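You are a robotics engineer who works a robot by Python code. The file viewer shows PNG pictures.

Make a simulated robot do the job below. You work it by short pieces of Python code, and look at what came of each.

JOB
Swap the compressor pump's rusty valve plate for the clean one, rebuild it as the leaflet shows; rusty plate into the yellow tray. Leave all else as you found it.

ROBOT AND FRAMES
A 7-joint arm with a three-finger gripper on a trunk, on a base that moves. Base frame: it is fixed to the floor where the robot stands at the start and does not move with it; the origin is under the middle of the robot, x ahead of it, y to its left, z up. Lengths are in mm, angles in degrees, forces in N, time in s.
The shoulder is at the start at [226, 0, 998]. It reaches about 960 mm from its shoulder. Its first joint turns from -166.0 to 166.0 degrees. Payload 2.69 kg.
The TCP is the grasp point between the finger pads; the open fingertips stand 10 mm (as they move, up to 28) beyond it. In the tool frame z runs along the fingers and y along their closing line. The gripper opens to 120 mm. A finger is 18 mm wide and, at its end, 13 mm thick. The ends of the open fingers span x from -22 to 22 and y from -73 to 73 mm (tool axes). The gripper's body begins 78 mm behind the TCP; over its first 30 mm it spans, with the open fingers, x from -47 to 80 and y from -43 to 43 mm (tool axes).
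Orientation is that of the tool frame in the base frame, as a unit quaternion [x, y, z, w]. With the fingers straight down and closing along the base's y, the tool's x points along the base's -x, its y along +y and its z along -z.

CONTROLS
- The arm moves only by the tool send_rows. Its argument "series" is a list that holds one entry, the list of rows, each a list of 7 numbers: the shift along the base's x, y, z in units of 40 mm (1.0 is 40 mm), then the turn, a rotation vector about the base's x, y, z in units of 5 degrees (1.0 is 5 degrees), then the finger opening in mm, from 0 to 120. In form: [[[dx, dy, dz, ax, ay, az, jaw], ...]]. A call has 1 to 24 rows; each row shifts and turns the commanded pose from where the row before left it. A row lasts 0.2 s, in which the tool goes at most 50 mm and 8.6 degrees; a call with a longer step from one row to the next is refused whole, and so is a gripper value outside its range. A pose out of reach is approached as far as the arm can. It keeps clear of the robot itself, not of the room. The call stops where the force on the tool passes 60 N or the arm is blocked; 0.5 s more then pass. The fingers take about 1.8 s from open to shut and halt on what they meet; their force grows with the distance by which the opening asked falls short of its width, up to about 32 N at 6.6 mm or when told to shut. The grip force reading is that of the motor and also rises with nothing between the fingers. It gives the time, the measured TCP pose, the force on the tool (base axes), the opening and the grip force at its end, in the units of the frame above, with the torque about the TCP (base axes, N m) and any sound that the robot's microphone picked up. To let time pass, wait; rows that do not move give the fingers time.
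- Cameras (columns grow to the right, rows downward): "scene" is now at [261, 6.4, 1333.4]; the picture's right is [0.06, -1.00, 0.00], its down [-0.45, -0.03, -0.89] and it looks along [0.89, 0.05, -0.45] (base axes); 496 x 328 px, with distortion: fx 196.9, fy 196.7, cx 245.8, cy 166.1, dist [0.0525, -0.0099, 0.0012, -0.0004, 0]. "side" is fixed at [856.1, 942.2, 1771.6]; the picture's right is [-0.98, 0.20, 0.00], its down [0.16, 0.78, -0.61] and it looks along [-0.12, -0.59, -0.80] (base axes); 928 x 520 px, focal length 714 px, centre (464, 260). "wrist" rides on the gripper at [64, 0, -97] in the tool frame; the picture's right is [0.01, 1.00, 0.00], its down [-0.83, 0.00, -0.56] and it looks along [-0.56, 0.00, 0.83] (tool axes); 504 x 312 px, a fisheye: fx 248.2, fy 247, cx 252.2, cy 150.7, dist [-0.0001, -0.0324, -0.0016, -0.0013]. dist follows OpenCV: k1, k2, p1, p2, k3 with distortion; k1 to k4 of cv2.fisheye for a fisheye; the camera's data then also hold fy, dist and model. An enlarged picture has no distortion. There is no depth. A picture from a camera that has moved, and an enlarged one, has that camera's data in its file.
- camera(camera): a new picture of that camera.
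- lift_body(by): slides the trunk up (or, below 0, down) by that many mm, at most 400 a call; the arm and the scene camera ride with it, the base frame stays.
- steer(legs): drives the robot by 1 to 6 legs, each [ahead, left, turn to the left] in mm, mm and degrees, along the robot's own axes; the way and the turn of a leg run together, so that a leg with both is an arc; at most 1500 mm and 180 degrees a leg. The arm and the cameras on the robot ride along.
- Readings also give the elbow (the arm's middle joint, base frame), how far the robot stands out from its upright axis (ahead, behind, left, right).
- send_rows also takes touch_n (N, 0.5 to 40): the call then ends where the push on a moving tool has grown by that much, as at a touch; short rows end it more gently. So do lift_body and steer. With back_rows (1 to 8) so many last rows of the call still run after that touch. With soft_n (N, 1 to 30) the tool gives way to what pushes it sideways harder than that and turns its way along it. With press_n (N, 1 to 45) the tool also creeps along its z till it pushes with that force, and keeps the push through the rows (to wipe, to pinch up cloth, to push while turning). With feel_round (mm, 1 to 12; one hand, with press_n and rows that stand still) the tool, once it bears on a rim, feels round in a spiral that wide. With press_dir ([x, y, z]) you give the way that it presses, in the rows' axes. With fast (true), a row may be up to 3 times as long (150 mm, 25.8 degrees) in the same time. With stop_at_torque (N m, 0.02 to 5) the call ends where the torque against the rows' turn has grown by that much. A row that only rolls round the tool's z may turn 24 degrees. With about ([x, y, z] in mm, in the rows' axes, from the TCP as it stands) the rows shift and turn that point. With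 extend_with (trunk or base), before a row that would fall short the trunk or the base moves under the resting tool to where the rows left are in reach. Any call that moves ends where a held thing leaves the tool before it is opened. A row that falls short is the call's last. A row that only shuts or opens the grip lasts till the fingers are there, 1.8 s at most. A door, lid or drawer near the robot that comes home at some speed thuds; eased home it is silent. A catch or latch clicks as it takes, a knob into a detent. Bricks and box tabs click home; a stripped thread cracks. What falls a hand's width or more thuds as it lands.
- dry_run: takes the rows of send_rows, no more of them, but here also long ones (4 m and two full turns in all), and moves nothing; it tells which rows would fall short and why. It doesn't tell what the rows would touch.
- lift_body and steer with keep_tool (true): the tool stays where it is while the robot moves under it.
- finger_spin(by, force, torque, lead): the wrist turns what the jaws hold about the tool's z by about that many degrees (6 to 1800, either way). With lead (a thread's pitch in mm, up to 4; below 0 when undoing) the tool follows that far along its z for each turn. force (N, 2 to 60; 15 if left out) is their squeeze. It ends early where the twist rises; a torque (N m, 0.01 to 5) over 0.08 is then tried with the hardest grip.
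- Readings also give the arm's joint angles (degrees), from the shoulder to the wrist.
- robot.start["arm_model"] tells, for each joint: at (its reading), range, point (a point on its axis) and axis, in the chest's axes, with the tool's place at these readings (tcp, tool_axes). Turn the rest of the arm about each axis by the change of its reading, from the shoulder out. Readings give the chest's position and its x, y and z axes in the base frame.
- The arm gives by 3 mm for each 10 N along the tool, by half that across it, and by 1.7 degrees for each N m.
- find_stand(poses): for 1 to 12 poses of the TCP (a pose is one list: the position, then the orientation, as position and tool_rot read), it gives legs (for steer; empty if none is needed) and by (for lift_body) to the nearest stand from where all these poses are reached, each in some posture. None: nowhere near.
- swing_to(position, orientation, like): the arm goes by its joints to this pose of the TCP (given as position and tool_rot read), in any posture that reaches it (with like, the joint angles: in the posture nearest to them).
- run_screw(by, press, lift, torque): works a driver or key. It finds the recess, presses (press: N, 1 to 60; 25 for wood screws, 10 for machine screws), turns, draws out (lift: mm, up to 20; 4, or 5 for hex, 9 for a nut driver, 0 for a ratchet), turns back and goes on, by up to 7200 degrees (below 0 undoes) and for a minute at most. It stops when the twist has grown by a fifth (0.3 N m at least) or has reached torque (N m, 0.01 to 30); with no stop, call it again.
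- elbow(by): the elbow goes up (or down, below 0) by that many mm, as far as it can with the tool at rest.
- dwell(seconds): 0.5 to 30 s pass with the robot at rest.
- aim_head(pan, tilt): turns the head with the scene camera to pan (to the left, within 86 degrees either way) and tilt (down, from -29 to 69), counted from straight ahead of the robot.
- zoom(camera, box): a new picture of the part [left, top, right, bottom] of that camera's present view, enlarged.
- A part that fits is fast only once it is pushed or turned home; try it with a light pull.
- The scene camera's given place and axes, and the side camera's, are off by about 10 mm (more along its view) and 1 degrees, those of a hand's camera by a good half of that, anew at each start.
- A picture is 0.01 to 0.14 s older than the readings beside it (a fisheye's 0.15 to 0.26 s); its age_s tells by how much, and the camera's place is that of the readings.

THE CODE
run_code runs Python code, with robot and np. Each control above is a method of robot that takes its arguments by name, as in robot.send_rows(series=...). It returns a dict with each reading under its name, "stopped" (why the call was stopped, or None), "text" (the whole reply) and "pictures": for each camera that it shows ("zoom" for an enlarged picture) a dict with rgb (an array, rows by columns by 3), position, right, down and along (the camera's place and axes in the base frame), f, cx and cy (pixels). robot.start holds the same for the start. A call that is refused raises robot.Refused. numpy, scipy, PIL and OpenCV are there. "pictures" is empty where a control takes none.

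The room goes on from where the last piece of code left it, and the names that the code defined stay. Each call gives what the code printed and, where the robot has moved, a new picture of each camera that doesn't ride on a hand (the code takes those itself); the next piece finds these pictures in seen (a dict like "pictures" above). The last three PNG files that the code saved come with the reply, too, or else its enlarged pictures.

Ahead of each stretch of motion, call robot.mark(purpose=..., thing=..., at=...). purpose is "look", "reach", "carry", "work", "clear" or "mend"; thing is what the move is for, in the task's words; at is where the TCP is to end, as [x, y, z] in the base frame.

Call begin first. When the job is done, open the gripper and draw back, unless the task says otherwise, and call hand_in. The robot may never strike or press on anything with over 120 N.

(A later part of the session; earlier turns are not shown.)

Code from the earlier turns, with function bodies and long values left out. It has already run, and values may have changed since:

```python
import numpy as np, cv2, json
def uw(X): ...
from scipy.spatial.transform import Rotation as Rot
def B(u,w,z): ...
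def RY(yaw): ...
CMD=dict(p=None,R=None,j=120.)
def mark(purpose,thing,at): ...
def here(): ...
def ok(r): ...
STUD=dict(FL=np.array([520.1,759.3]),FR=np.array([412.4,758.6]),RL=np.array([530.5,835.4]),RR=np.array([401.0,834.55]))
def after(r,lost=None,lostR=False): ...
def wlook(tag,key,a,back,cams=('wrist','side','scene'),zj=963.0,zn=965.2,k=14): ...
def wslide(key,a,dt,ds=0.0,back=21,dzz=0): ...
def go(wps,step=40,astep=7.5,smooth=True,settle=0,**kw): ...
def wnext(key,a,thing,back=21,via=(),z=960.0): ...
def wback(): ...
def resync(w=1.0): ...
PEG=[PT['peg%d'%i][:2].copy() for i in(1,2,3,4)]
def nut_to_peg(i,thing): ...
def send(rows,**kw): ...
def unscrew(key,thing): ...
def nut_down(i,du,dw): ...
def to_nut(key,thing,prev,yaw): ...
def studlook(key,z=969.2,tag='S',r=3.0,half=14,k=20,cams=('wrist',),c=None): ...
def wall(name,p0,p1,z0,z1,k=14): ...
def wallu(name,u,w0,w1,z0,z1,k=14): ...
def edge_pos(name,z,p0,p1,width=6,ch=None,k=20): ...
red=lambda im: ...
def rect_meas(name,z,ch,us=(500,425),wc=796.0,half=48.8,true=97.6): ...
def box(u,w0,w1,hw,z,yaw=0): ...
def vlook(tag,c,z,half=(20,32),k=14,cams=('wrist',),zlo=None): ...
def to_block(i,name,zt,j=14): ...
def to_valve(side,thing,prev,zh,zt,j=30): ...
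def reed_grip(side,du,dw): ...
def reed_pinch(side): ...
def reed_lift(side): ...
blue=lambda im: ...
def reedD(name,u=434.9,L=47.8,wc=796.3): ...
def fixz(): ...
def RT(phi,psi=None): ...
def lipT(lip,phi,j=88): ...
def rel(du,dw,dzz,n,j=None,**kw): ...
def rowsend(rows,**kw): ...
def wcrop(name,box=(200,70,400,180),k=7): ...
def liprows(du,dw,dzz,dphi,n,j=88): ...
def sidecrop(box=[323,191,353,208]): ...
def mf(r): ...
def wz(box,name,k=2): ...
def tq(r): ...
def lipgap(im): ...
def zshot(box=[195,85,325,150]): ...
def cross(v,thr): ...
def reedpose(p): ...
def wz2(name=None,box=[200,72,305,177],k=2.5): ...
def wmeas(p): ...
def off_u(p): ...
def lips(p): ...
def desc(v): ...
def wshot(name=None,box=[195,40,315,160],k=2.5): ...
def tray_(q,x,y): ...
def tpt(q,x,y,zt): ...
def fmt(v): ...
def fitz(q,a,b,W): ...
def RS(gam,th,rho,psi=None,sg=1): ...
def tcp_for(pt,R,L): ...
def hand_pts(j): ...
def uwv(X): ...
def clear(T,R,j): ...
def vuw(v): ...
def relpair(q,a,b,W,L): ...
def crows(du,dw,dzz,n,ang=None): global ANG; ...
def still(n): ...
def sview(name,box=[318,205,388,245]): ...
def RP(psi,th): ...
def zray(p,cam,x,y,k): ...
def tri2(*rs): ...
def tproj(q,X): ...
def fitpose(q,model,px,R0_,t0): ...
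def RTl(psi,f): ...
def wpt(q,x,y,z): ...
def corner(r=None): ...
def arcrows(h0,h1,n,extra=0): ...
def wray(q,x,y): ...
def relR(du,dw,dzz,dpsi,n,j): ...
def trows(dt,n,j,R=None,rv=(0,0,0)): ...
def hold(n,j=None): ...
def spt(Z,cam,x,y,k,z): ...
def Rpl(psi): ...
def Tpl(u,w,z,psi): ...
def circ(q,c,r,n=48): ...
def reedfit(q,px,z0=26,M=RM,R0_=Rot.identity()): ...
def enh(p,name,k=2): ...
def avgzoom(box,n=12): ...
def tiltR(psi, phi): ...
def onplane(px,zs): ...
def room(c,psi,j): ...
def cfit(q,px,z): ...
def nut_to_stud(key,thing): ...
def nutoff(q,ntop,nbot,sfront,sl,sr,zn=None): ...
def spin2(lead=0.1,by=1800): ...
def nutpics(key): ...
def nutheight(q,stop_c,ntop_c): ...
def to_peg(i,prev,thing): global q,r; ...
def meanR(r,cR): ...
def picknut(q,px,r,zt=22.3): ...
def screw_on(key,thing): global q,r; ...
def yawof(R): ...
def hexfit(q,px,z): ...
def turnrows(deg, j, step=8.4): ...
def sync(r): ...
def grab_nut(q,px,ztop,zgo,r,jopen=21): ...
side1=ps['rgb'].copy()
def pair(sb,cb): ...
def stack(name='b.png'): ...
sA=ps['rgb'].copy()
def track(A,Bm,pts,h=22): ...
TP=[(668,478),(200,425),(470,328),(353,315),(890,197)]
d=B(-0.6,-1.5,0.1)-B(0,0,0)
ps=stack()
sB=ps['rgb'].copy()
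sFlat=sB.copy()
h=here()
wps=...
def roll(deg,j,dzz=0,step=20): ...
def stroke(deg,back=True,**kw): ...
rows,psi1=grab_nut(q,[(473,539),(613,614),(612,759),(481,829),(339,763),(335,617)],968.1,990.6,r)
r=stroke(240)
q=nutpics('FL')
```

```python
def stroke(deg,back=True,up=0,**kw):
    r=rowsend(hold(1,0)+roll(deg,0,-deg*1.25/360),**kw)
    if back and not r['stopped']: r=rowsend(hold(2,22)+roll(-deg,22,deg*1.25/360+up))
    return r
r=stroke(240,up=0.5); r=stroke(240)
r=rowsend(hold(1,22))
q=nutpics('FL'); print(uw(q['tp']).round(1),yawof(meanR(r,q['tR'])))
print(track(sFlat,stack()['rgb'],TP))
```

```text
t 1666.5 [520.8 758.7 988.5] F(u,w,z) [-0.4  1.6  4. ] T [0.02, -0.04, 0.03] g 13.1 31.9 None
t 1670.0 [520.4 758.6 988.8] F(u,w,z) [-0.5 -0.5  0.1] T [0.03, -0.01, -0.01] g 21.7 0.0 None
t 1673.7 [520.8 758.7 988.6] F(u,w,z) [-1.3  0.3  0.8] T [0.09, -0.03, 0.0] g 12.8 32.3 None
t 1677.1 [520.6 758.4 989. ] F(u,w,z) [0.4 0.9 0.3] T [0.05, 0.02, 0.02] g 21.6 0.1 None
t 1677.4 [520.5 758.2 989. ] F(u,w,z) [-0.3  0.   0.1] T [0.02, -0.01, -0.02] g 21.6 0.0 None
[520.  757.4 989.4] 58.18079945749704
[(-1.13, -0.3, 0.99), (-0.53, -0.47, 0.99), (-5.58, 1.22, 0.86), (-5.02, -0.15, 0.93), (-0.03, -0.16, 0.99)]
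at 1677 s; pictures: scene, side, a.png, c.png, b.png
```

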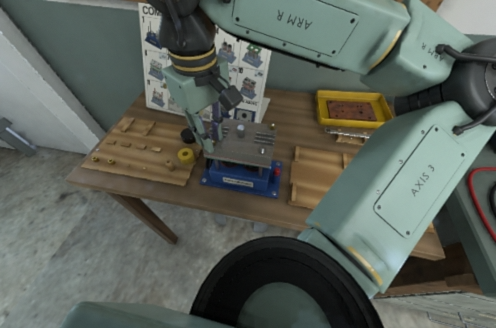

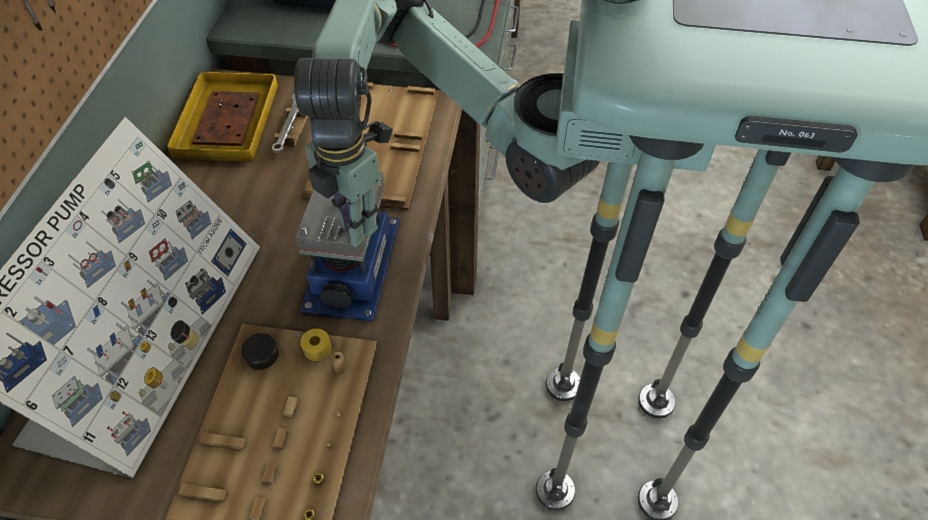

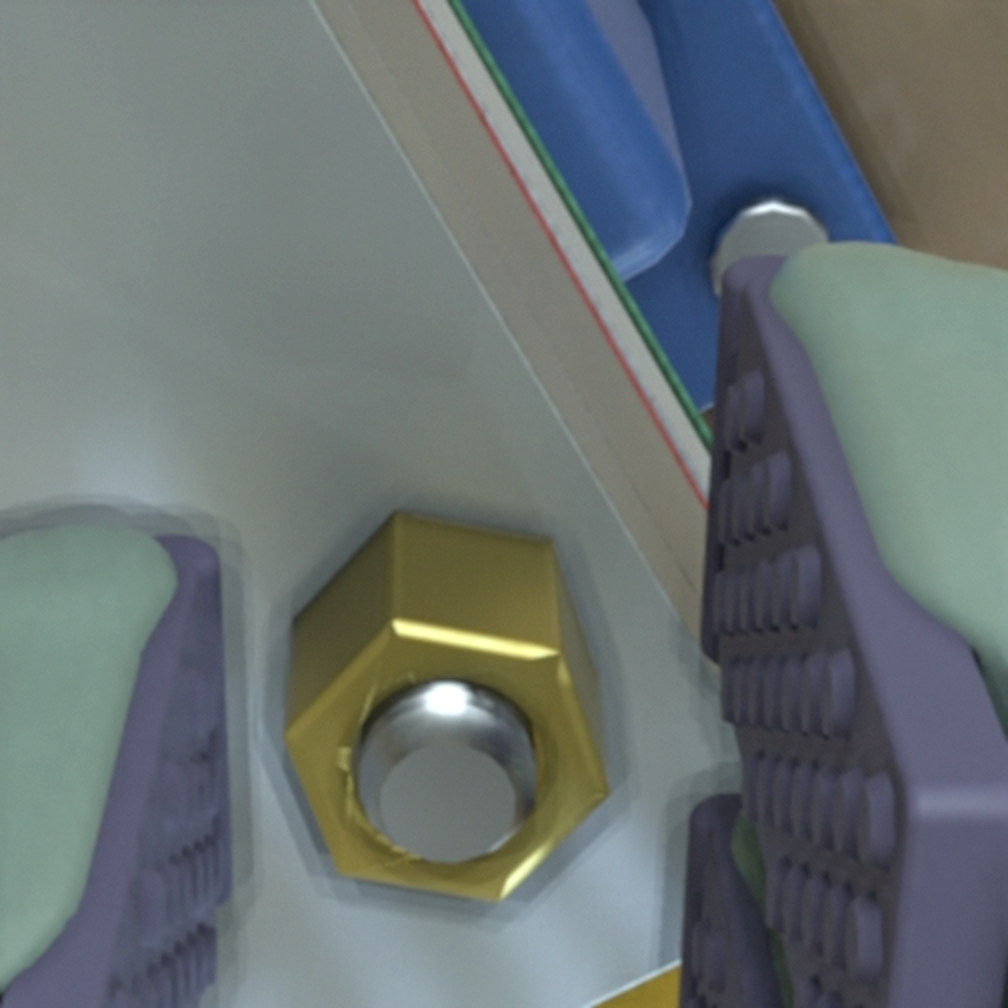

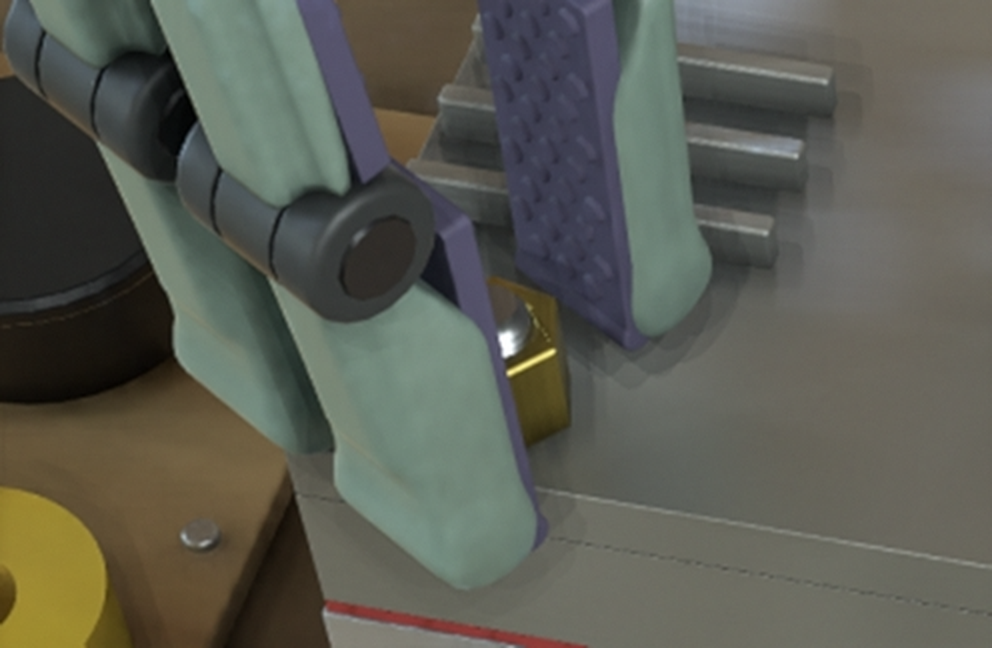

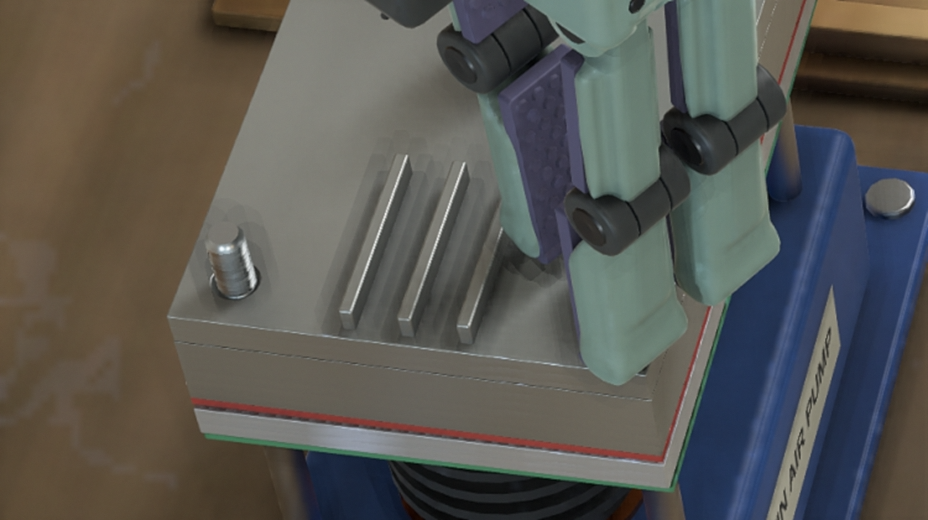

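```python
r=rowsend(trows([0.3,-0.8,-1.0],1,22)+hold(1,0)+roll(100,0,-0.3,14))
r=rowsend(roll(130,0,-0.3,7),stop_at_torque=0.1)
print(r['torque'],yawof(Rot.from_quat(r['tool_rot'])))
q=nutpics('FL'); print(uw(q['tp']).round(1),yawof(meanR(r,q['tR'])))
print(track(sFlat,stack()['rgb'],TP))
```

```text
t 1680.3 [519.4 758.4 989.1] F(u,w,z) [-4.6 -3.4 -0.1] T [-0.05, 0.13, 0.02] g 13.0 32.5 None
t 1684.2 [519.9 757.1 987.5] F(u,w,z) [ 0.7 -1.6 -0.2] T [0.06, 0.0, -0.09] g 13.0 32.0 stopped in row 10: the torque grew by the amount asked; the commanded pose is now the measured one
[0.06, 0.0, -0.09] -105.66152739675461
[519.3 756.4 989.1] -105.67847507276991
[(-1.23, 0.15, 0.98), (-1.53, -0.86, 0.99), (-6.53, 2.26, 0.44), (-5.05, 0.45, 0.81), (-0.03, -0.14, 0.99)]
at 1684 s; pictures: scene, side, a.png, c.png, b.png
```

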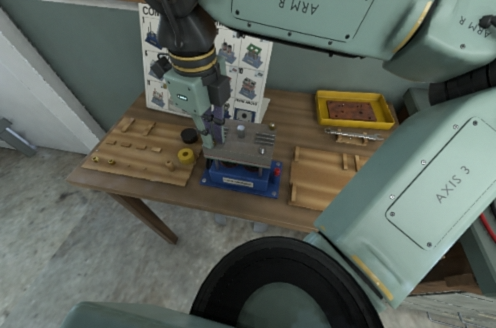

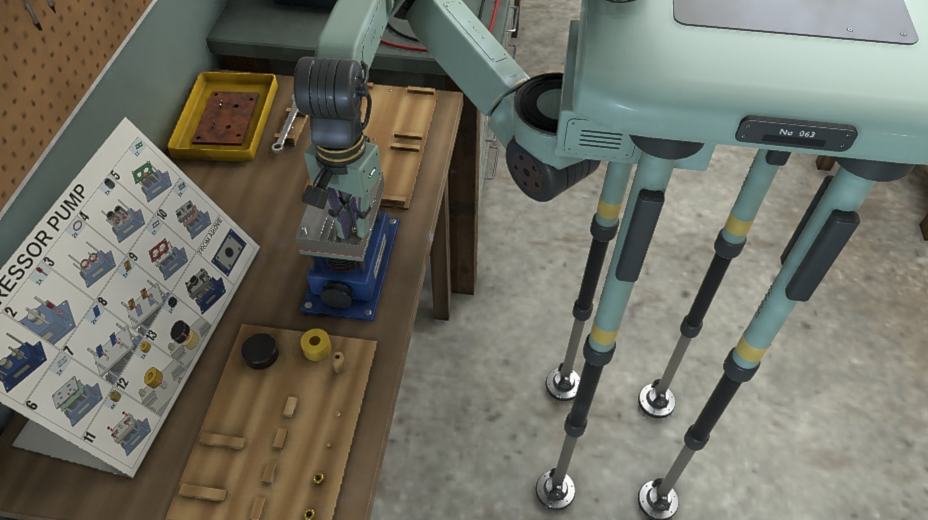

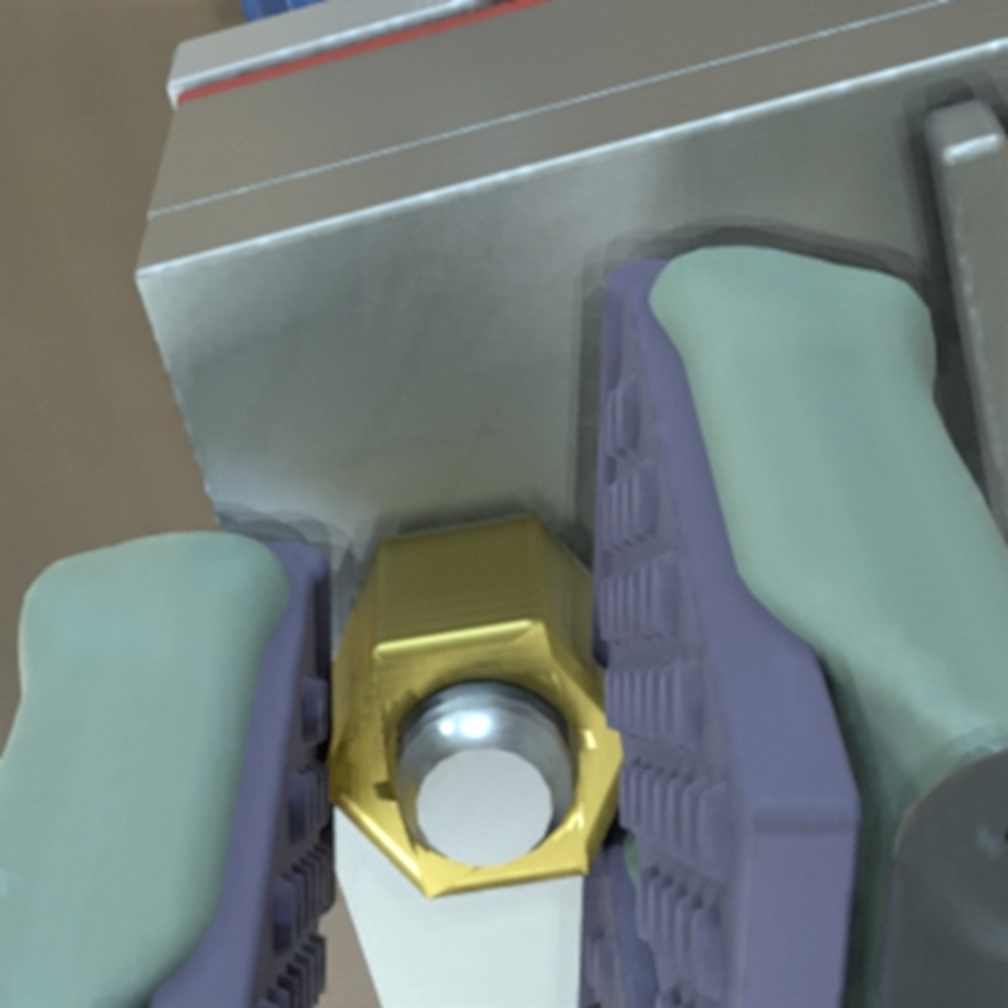

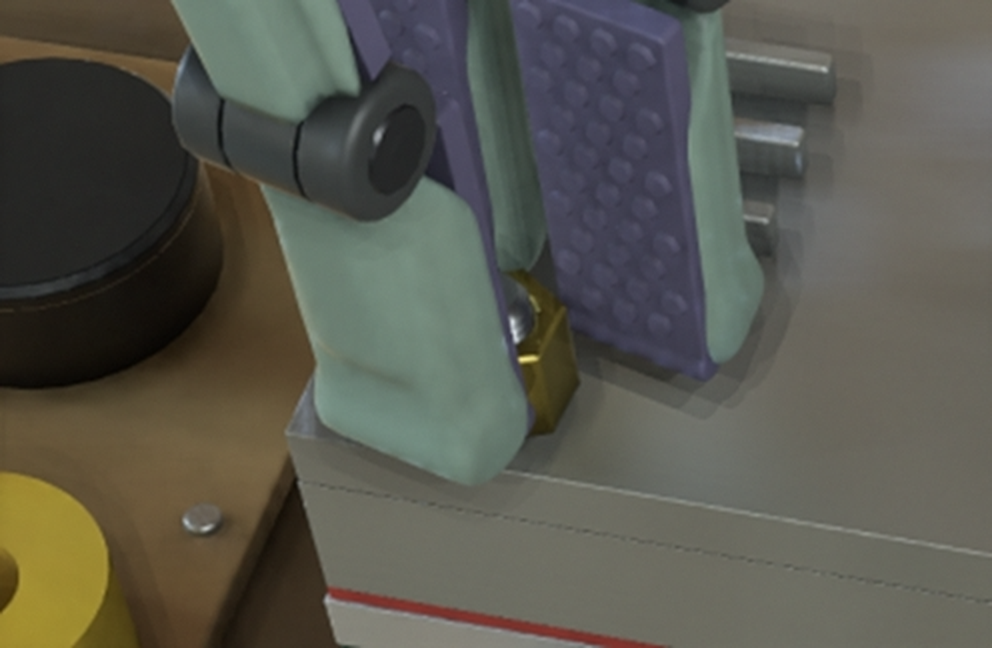

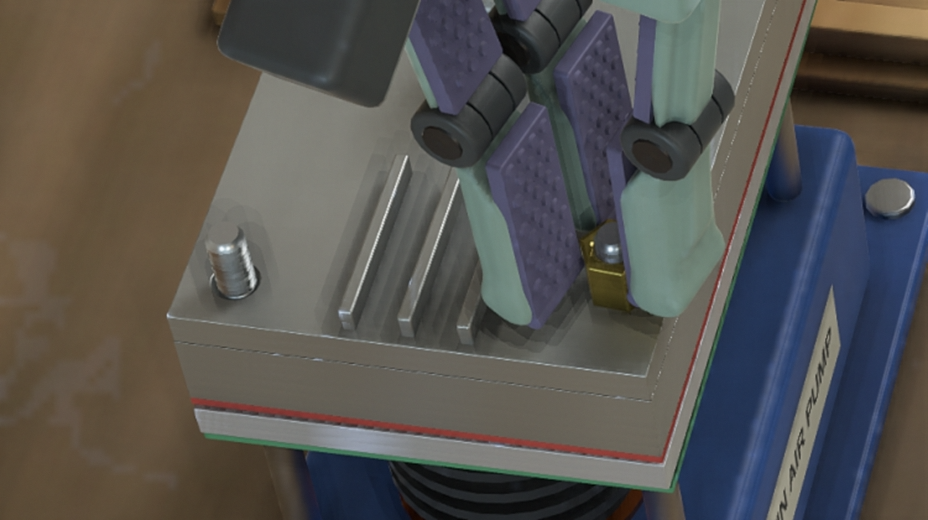

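```python
def to_peg(i,thing):
    global r,q
    sync(r); ya=yawof(CMD['R']); h=here()
    mark('reach',thing,(*PEG[i],839))
    wps=[((h[0],h[1],1001),None,23,10),((h[0]+15,h[1]-2,1024),ya*0.9,23,25),((max(620,h[0]+120),(h[1]+754)/2,1015),ya*0.45,23),((PEG[i][0]-20,757,915),0,23),((*PEG[i],882),0,23,25),((*PEG[i],858),0,23,14)]
    r=go(wps,step=44,astep=8,settle=3)
    q=wshot('a.png',[215,60,295,140],2); print(uw(q['tp']).round(1))
mark('clear','nut 2',(*STUD['FL'],1010))
r=rowsend(hold(1,23))
to_peg(2,'nut 3')
```

```text
t 1685.0 [519.9 757.3 987.5] F(u,w,z) [-0.3 -0.1 -0.8] T [-0.01, -0.03, -0.04] g 22.9 0.1 None
t1689.9 read [840.8, 754.1, 858.7] F [0.4, 0.3, 0.4] T [-0.01, -0.03, 0.04] g 22.9 0.1 J [-15, 99, -85, 90, -81, 95, -75]
    mean force: [0.08, -0.04, -0.26]
    est [841.31, 754.63, 858.1] rot [-0.0, -0.02, 0.04] resid [0.2, 0.8, 0.1] [-0.0, -0.03, 0.07]
t1690.2 read [840.7, 754.1, 858.7] F [0.3, -0.2, -0.2] T [-0.01, 0.01, -0.01] g 22.9 0.1 J [-15, 99, -85, 90, -81, 95, -75]
    mean force: [0.05, -0.06, 0.5]
    est [841.31, 754.63, 858.1] rot [-0.0, -0.02, 0.04] resid [0.0, 0.2, 0.1] [0.06, -0.02, 0.03]
[842.  755.5 857.8]
at 1690 s; pictures: scene, side, a.png
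```

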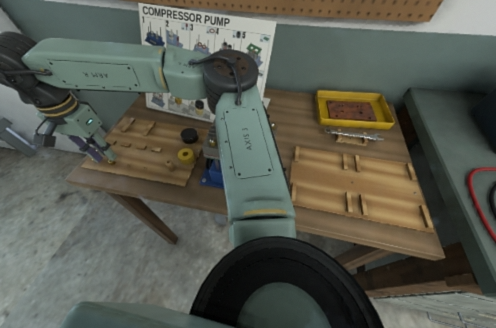

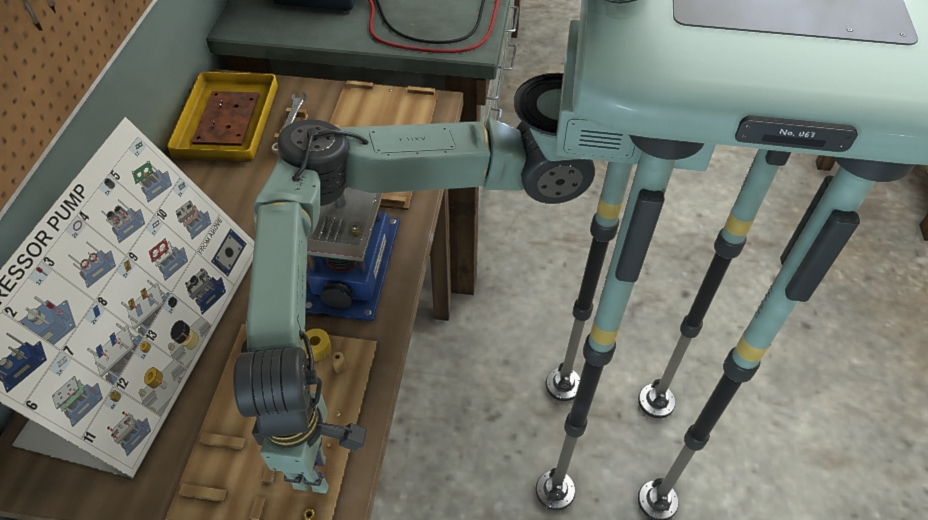

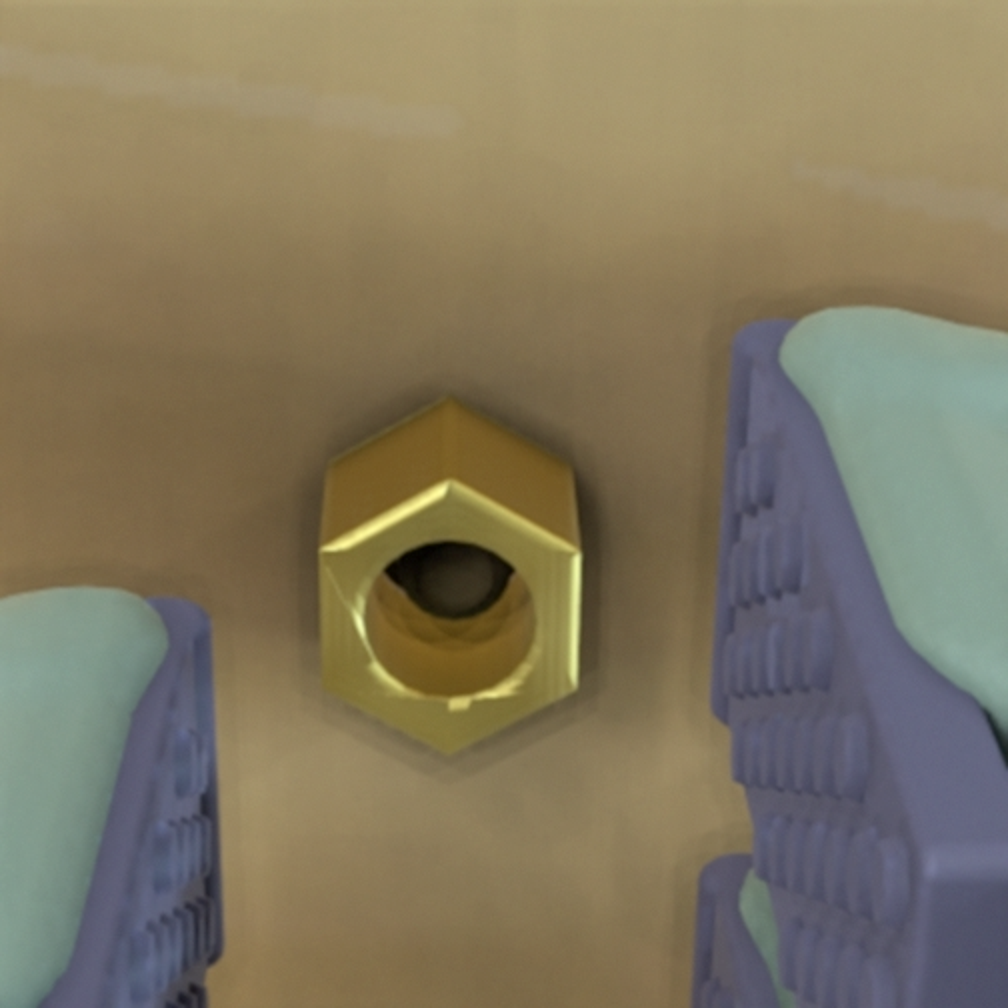

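```python
r=picknut(q,(450,619),r)
if not r['stopped']:
    r=nut_to_stud('FR','nut 3')
q=wshot('a.png',[215,60,295,140],2); print(uw(q['tp']).round(1))
```

```text
nut in tool [ 1.7 -0.5 41.7]
tilt fix [ 0.  -0.1 -0.1]
t 1691.6 [842.1 752.6 838.3] F(u,w,z) [-0.4  0.4  0.6] T [-0.03, 0.0, -0.03] g 22.9 0.0 None
t 1692.8 [842.1 752.6 838.2] F(u,w,z) [-0.2  0.9  0.6] T [-0.01, 0.01, 0.03] g 12.0 31.8 None
t1698.0 read [413.1, 759.0, 1006.7] F [0.8, -0.1, 0.2] T [-0.02, 0.04, 0.01] g 12.0 31.8 J [62, 109, -53, 129, -51, 103, -102]
    est [412.61, 759.26, 1006.9] rot [0.05, -0.05, 0.04] resid [0.3, 0.9, -0.1] [0.09, -0.09, 0.06]
t1698.7 read [413.1, 759.1, 1007.2] F [0.3, -0.2, -0.2] T [-0.02, -0.0, -0.02] g 12.0 31.8 J [62, 109, -53, 129, -51, 103, -102]
    mean force: [0.03, 0.35, 0.09]
    est [412.61, 759.26, 1006.9] rot [0.05, -0.05, 0.04] resid [0.0, 0.4, 0.4] [0.03, -0.03, 0.03]
[ 412.2  760.3 1007.4]
at 1699 s; pictures: scene, side, a.png
```

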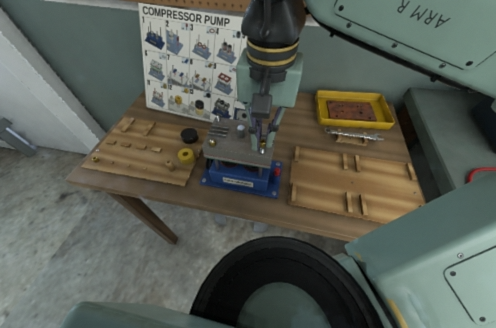

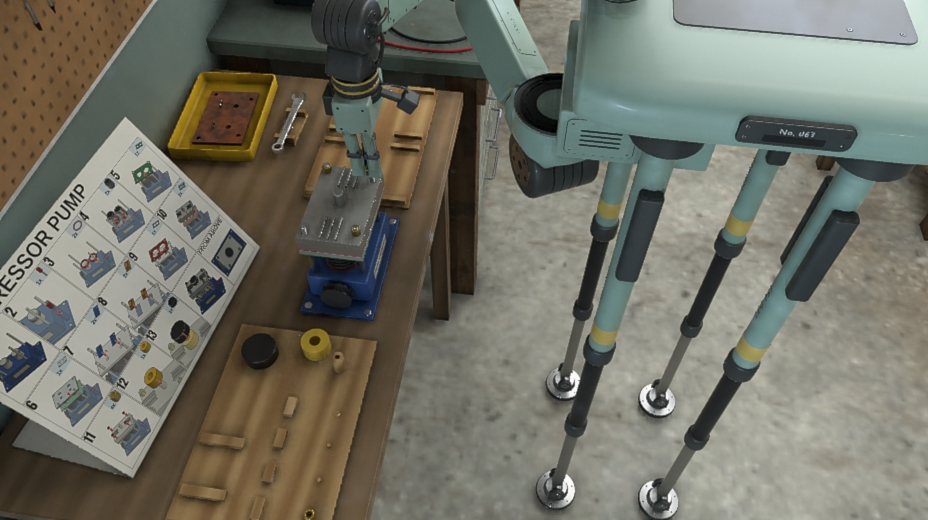

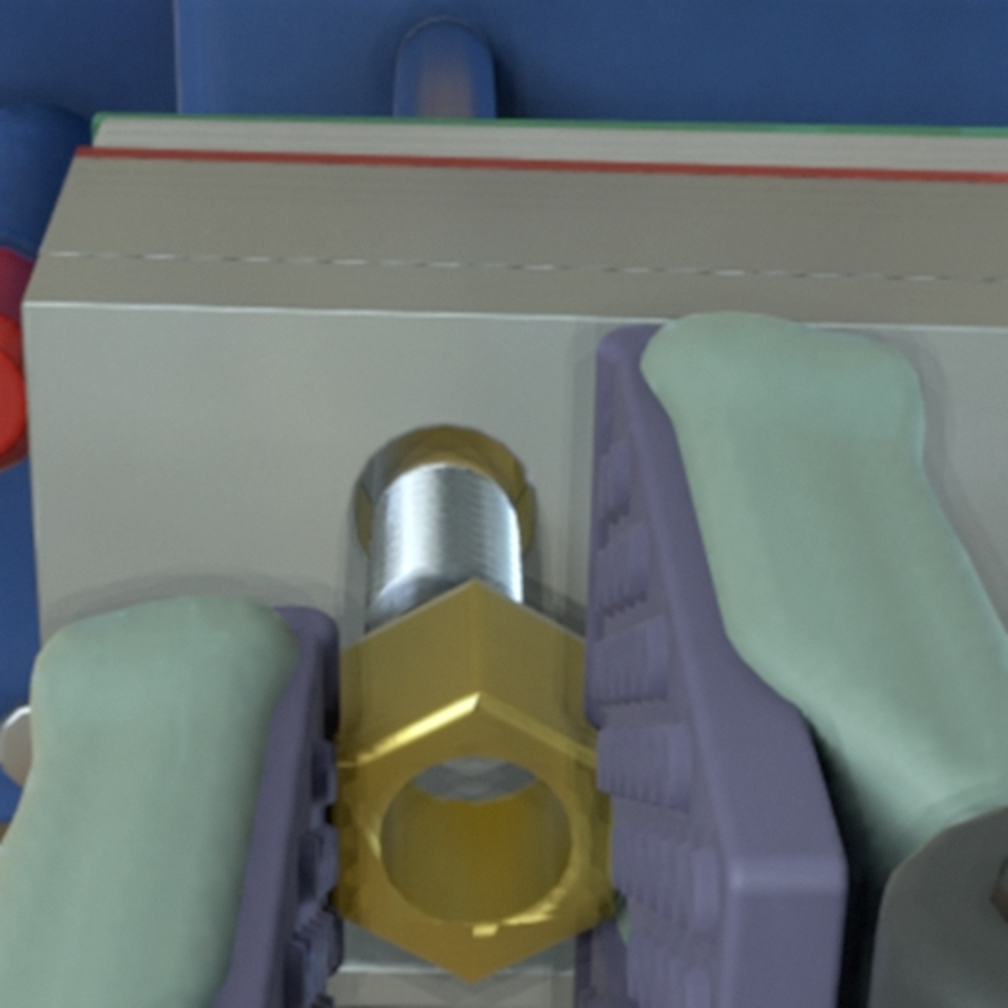

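```python
o=nutoff(q,(478,692),(475,579),(445,463),(370,540),(521,540),zn=21.8)
CMD['R']=RY(0)
r=rowsend(trows([o[0],o[1],1],1,0)+hold(1,0)+trows([0,0,16.5],7,0),touch_n=3)
q=wshot('a.png',[215,60,295,140],2); print(uw(q['tp']).round(1))
```

```text
nut edge [ 7.3  0.6 21.8] [ 7.4  0.6 33.7] nut [-0.1  0.6] stud [ 1.2 -0.7] dia 8.0 off [ 1.3 -1.3]
t 1701.1 [412.  757.4 993. ] F(u,w,z) [-0.3  0.6  0.6] T [-0.06, 0.02, 0.04] g 12.0 31.9 stopped in row 9: the force on the tool changed by as much as was asked; the commanded pose now lies on the row's line, as far along as the tool got
[410.7 758.7 992.9]
at 1701 s; pictures: scene, side, a.png
```

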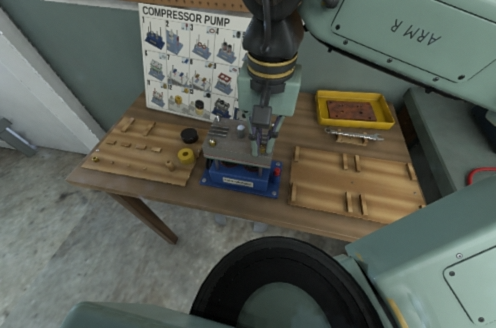

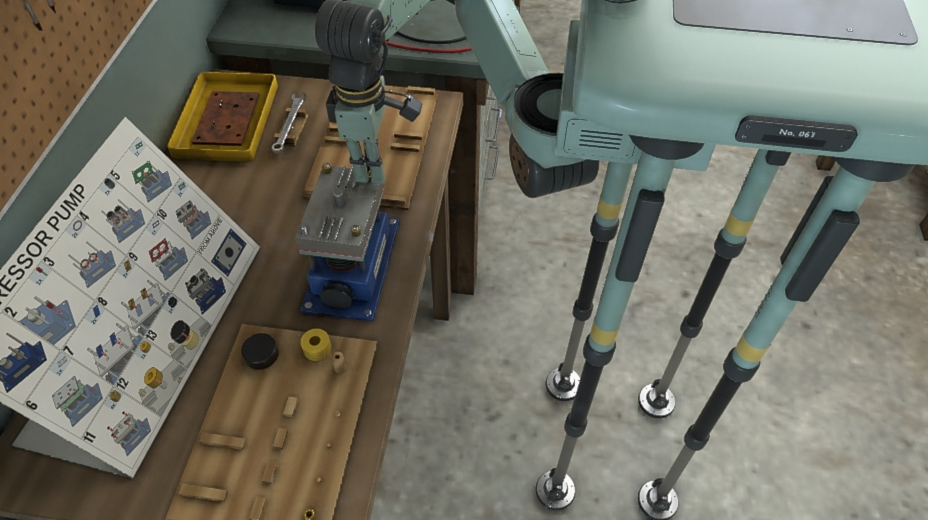

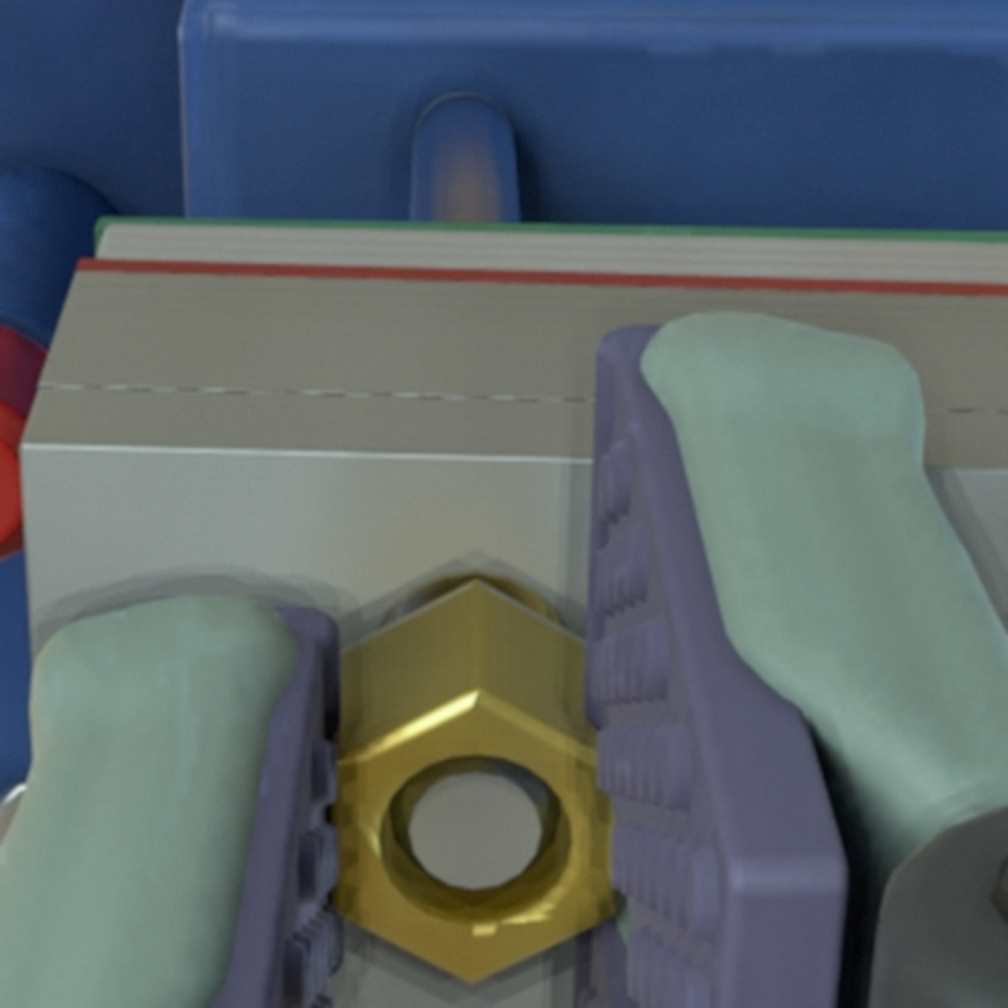

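```python
mark('work','nut 3',(*STUD['FR'],991))
r=rowsend(trows([0,0,0.6],1,0)+roll(240,0,-0.83))
r=rowsend(hold(2,22)+roll(-240,22,0.2))
r=stroke(240,up=-0.3)
q=nutpics('FR'); print(uw(q['tp']).round(1),yawof(meanR(r,q['tR'])))
```

```text
t 1704.1 [412.5 759.7 991.9] F(u,w,z) [ 2.6 -0.6  2.8] T [0.04, 0.0, -0.02] g 11.9 31.7 None
t 1707.6 [412.8 759.4 989.9] F(u,w,z) [-0.1  0.4 -0.6] T [0.01, 0.0, -0.05] g 21.8 0.0 None
t 1711.0 [413.  758.  989.8] F(u,w,z) [ 4.8 -3.7  0.2] T [0.2, 0.01, 0.03] g 13.3 32.2 None
t 1714.9 [411.3 759.1 989.5] F(u,w,z) [-0.3  0.  -0.3] T [-0.02, 0.02, 0.0] g 22.2 0.0 None
[410.8 758.7 990.5] 0.0754690724847707
at 1715 s; pictures: scene, side, a.png, c.png
```

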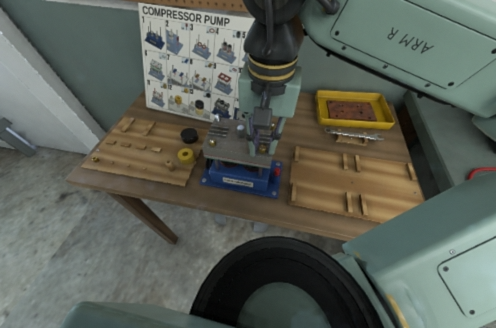

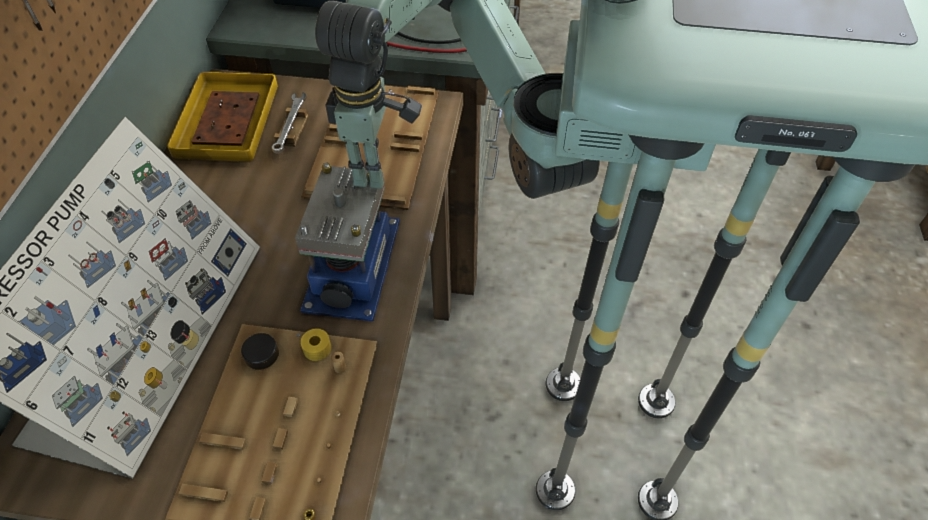

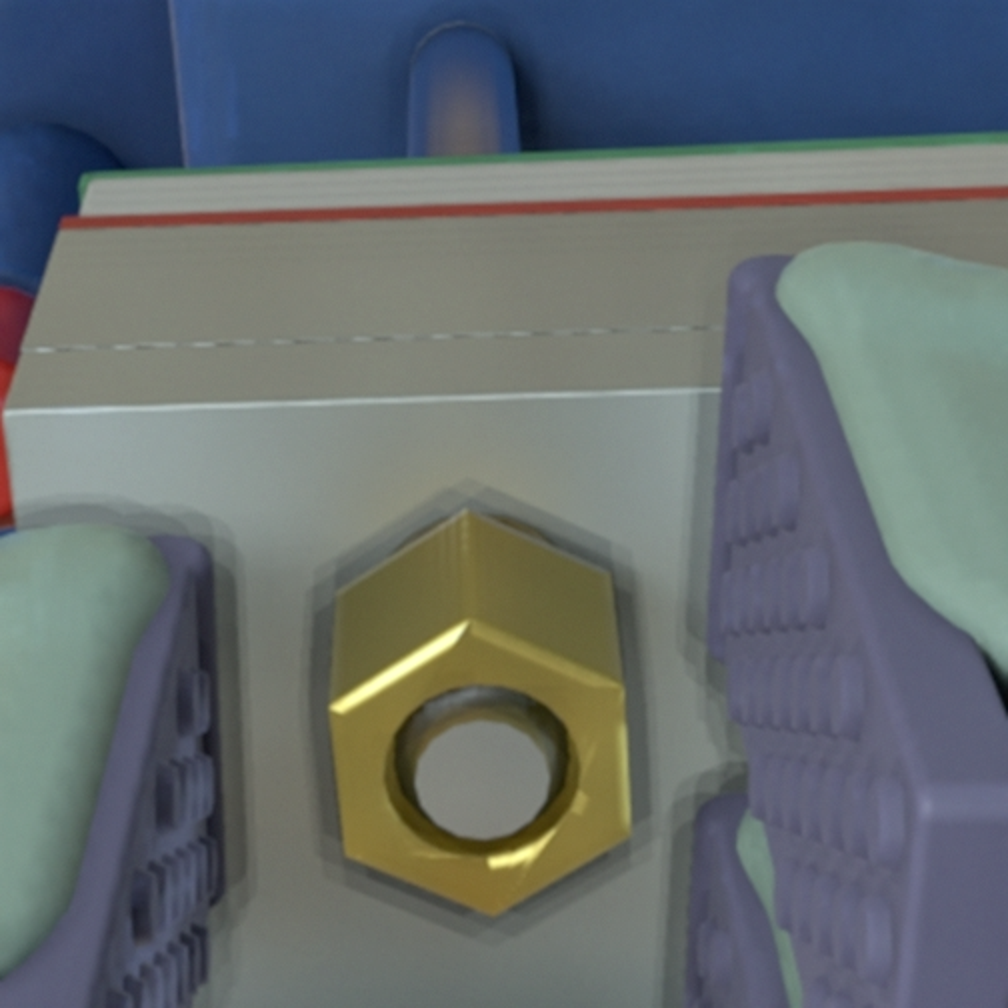

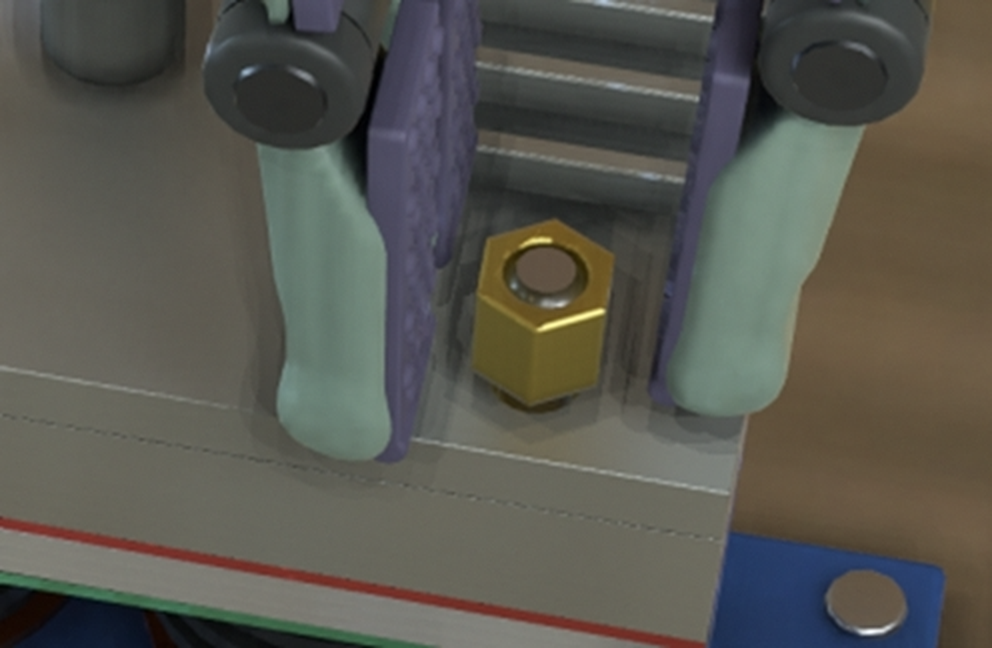

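```python
r=rowsend(trows([0,0.6,-1.0],1,22)+hold(1,0)+roll(240,0,-0.83))
r=rowsend(hold(2,22)+roll(-240,22,0.83))
r=stroke(240); r=stroke(240)
r=rowsend(hold(1,22))
q=nutpics('FR'); print(uw(q['tp']).round(1),yawof(meanR(r,q['tR'])))
print(track(sFlat,stack()['rgb'],TP))
```

```text
t 1718.5 [413.3 759.  989.4] F(u,w,z) [-0.4 -0.4  0. ] T [-0.09, -0.01, -0.01] g 11.6 32.2 None
t 1722.2 [413.3 760.1 991.6] F(u,w,z) [ 0.2 -0.4 -0.1] T [0.0, 0.02, 0.0] g 21.9 0.0 None
t 1726.3 [412.2 759.1 989.5] F(u,w,z) [ 0.6 -0.1  0.4] T [0.07, -0.01, -0.02] g 11.4 31.8 None
t 1730.5 [412.7 758.3 990.3] F(u,w,z) [ 0.1 -0.  -0.3] T [0.0, -0.02, 0.01] g 21.8 0.0 None
t 1734.2 [412.3 756.9 988.4] F(u,w,z) [ 4.4 -0.7  0.5] T [0.02, 0.04, 0.01] g 11.7 32.1 None
t 1737.6 [413.8 759.5 989.6] F(u,w,z) [-0.4  1.2  0.4] T [-0.01, 0.0, 0.01] g 22.0 0.0 None
t 1737.9 [413.8 759.5 989.7] F(u,w,z) [ 0.7 -0.4 -0.1] T [0.01, 0.02, 0.03] g 22.0 0.1 None
[413.5 758.4 989.8] -0.11131303829458072
[(-1.12, 0.12, 0.98), (-1.53, -0.87, 0.99), (-5.18, 0.85, 0.98), (-5.09, 0.42, 0.86), (-0.04, -0.0, 1.0)]
at 1738 s; pictures: scene, side, a.png, c.png, b.png
```

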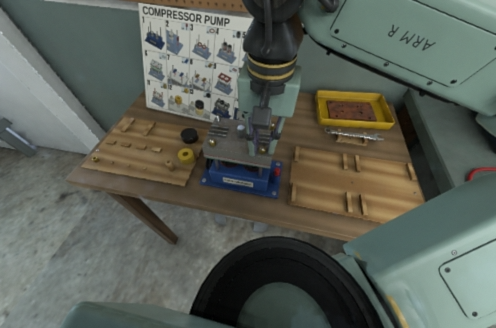

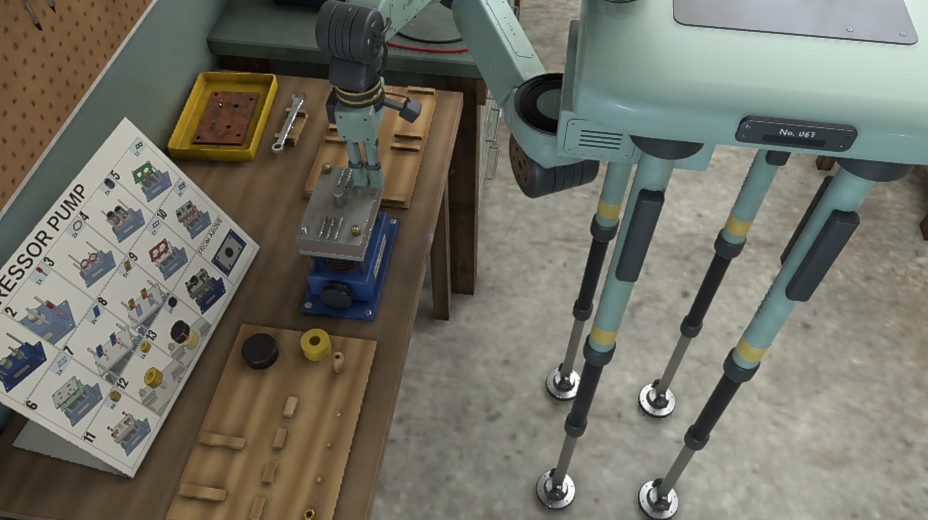

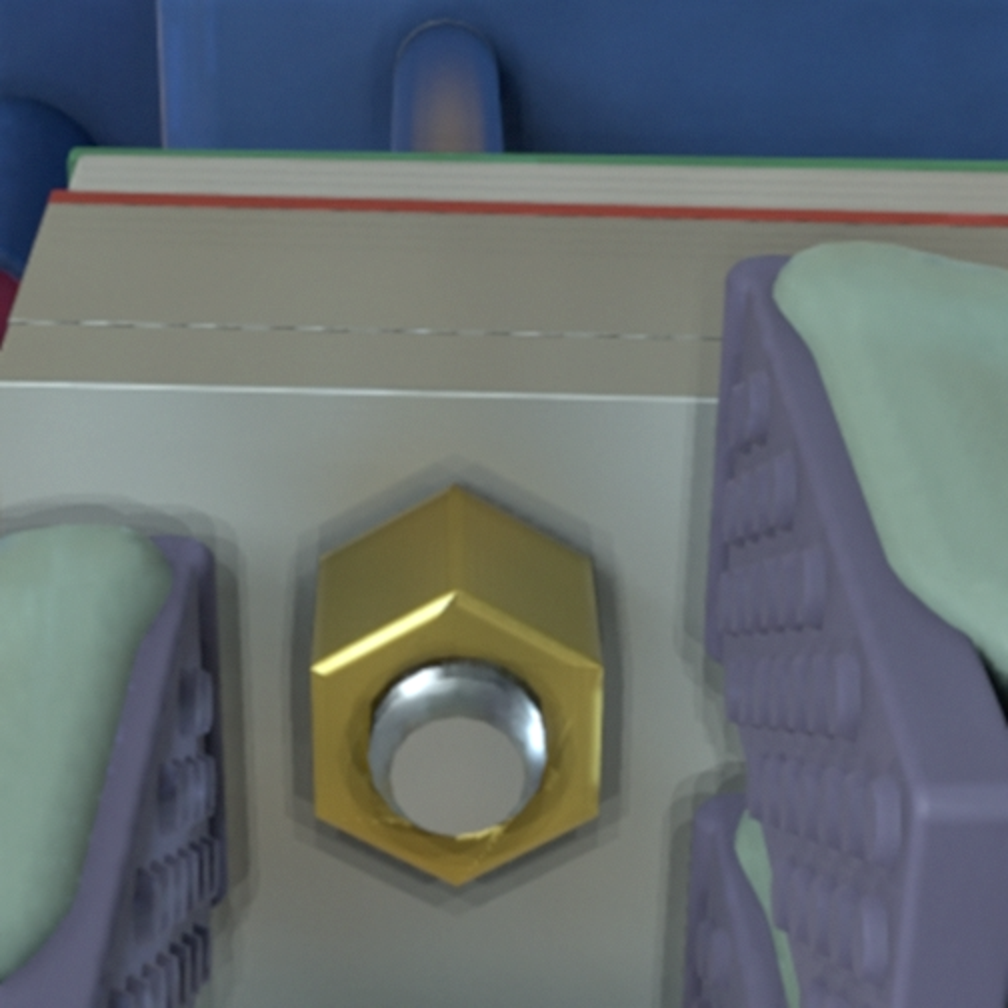

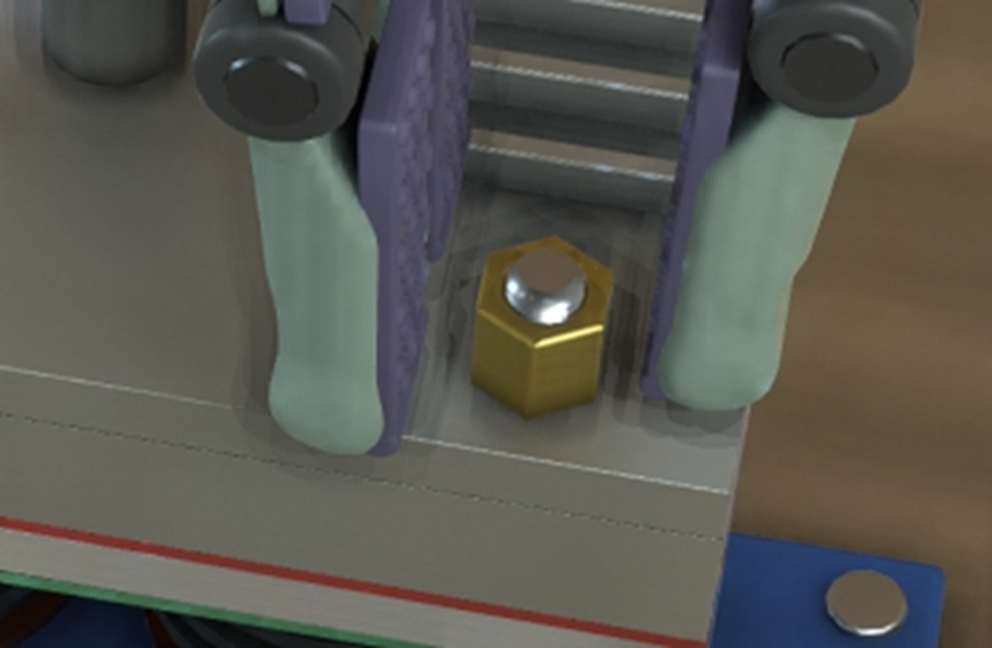

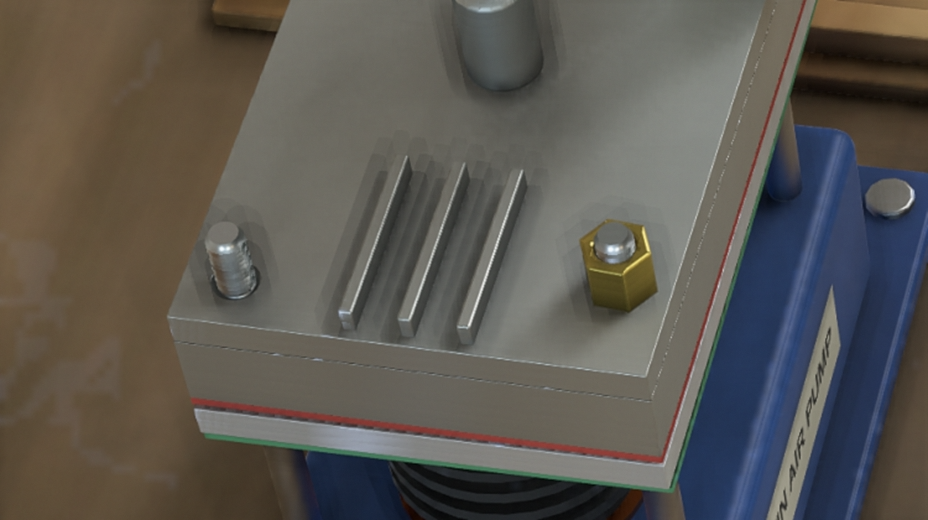

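```python
r=rowsend(trows([0,-0.3,-0.6],1,22)+hold(1,0)+roll(150,0,-0.4,15))
r=rowsend(roll(115,0,-0.3,7),stop_at_torque=0.1)
q=nutpics('FR'); print(uw(q['tp']).round(1),yawof(meanR(r,q['tR'])))
print(track(sFlat,stack()['rgb'],TP))
```

```text
t 1741.2 [411.1 756.6 992.2] F(u,w,z) [ 1.7 -4.3 -0.2] T [0.11, 0.07, 0.01] g 13.2 31.4 None
t 1745.0 [413.3 758.5 991.2] F(u,w,z) [ 2.  -3.1 -0.1] T [0.06, -0.01, 0.06] g 13.2 31.6 None
[411.8 757.7 990.8] 94.96375462344164
[(-1.19, 0.11, 0.98), (-1.34, -1.0, 0.99), (-5.11, 0.8, 0.98), (-4.96, 0.04, 0.93), (-0.05, -0.03, 1.0)]
at 1745 s; pictures: scene, side, a.png, c.png, b.png
```

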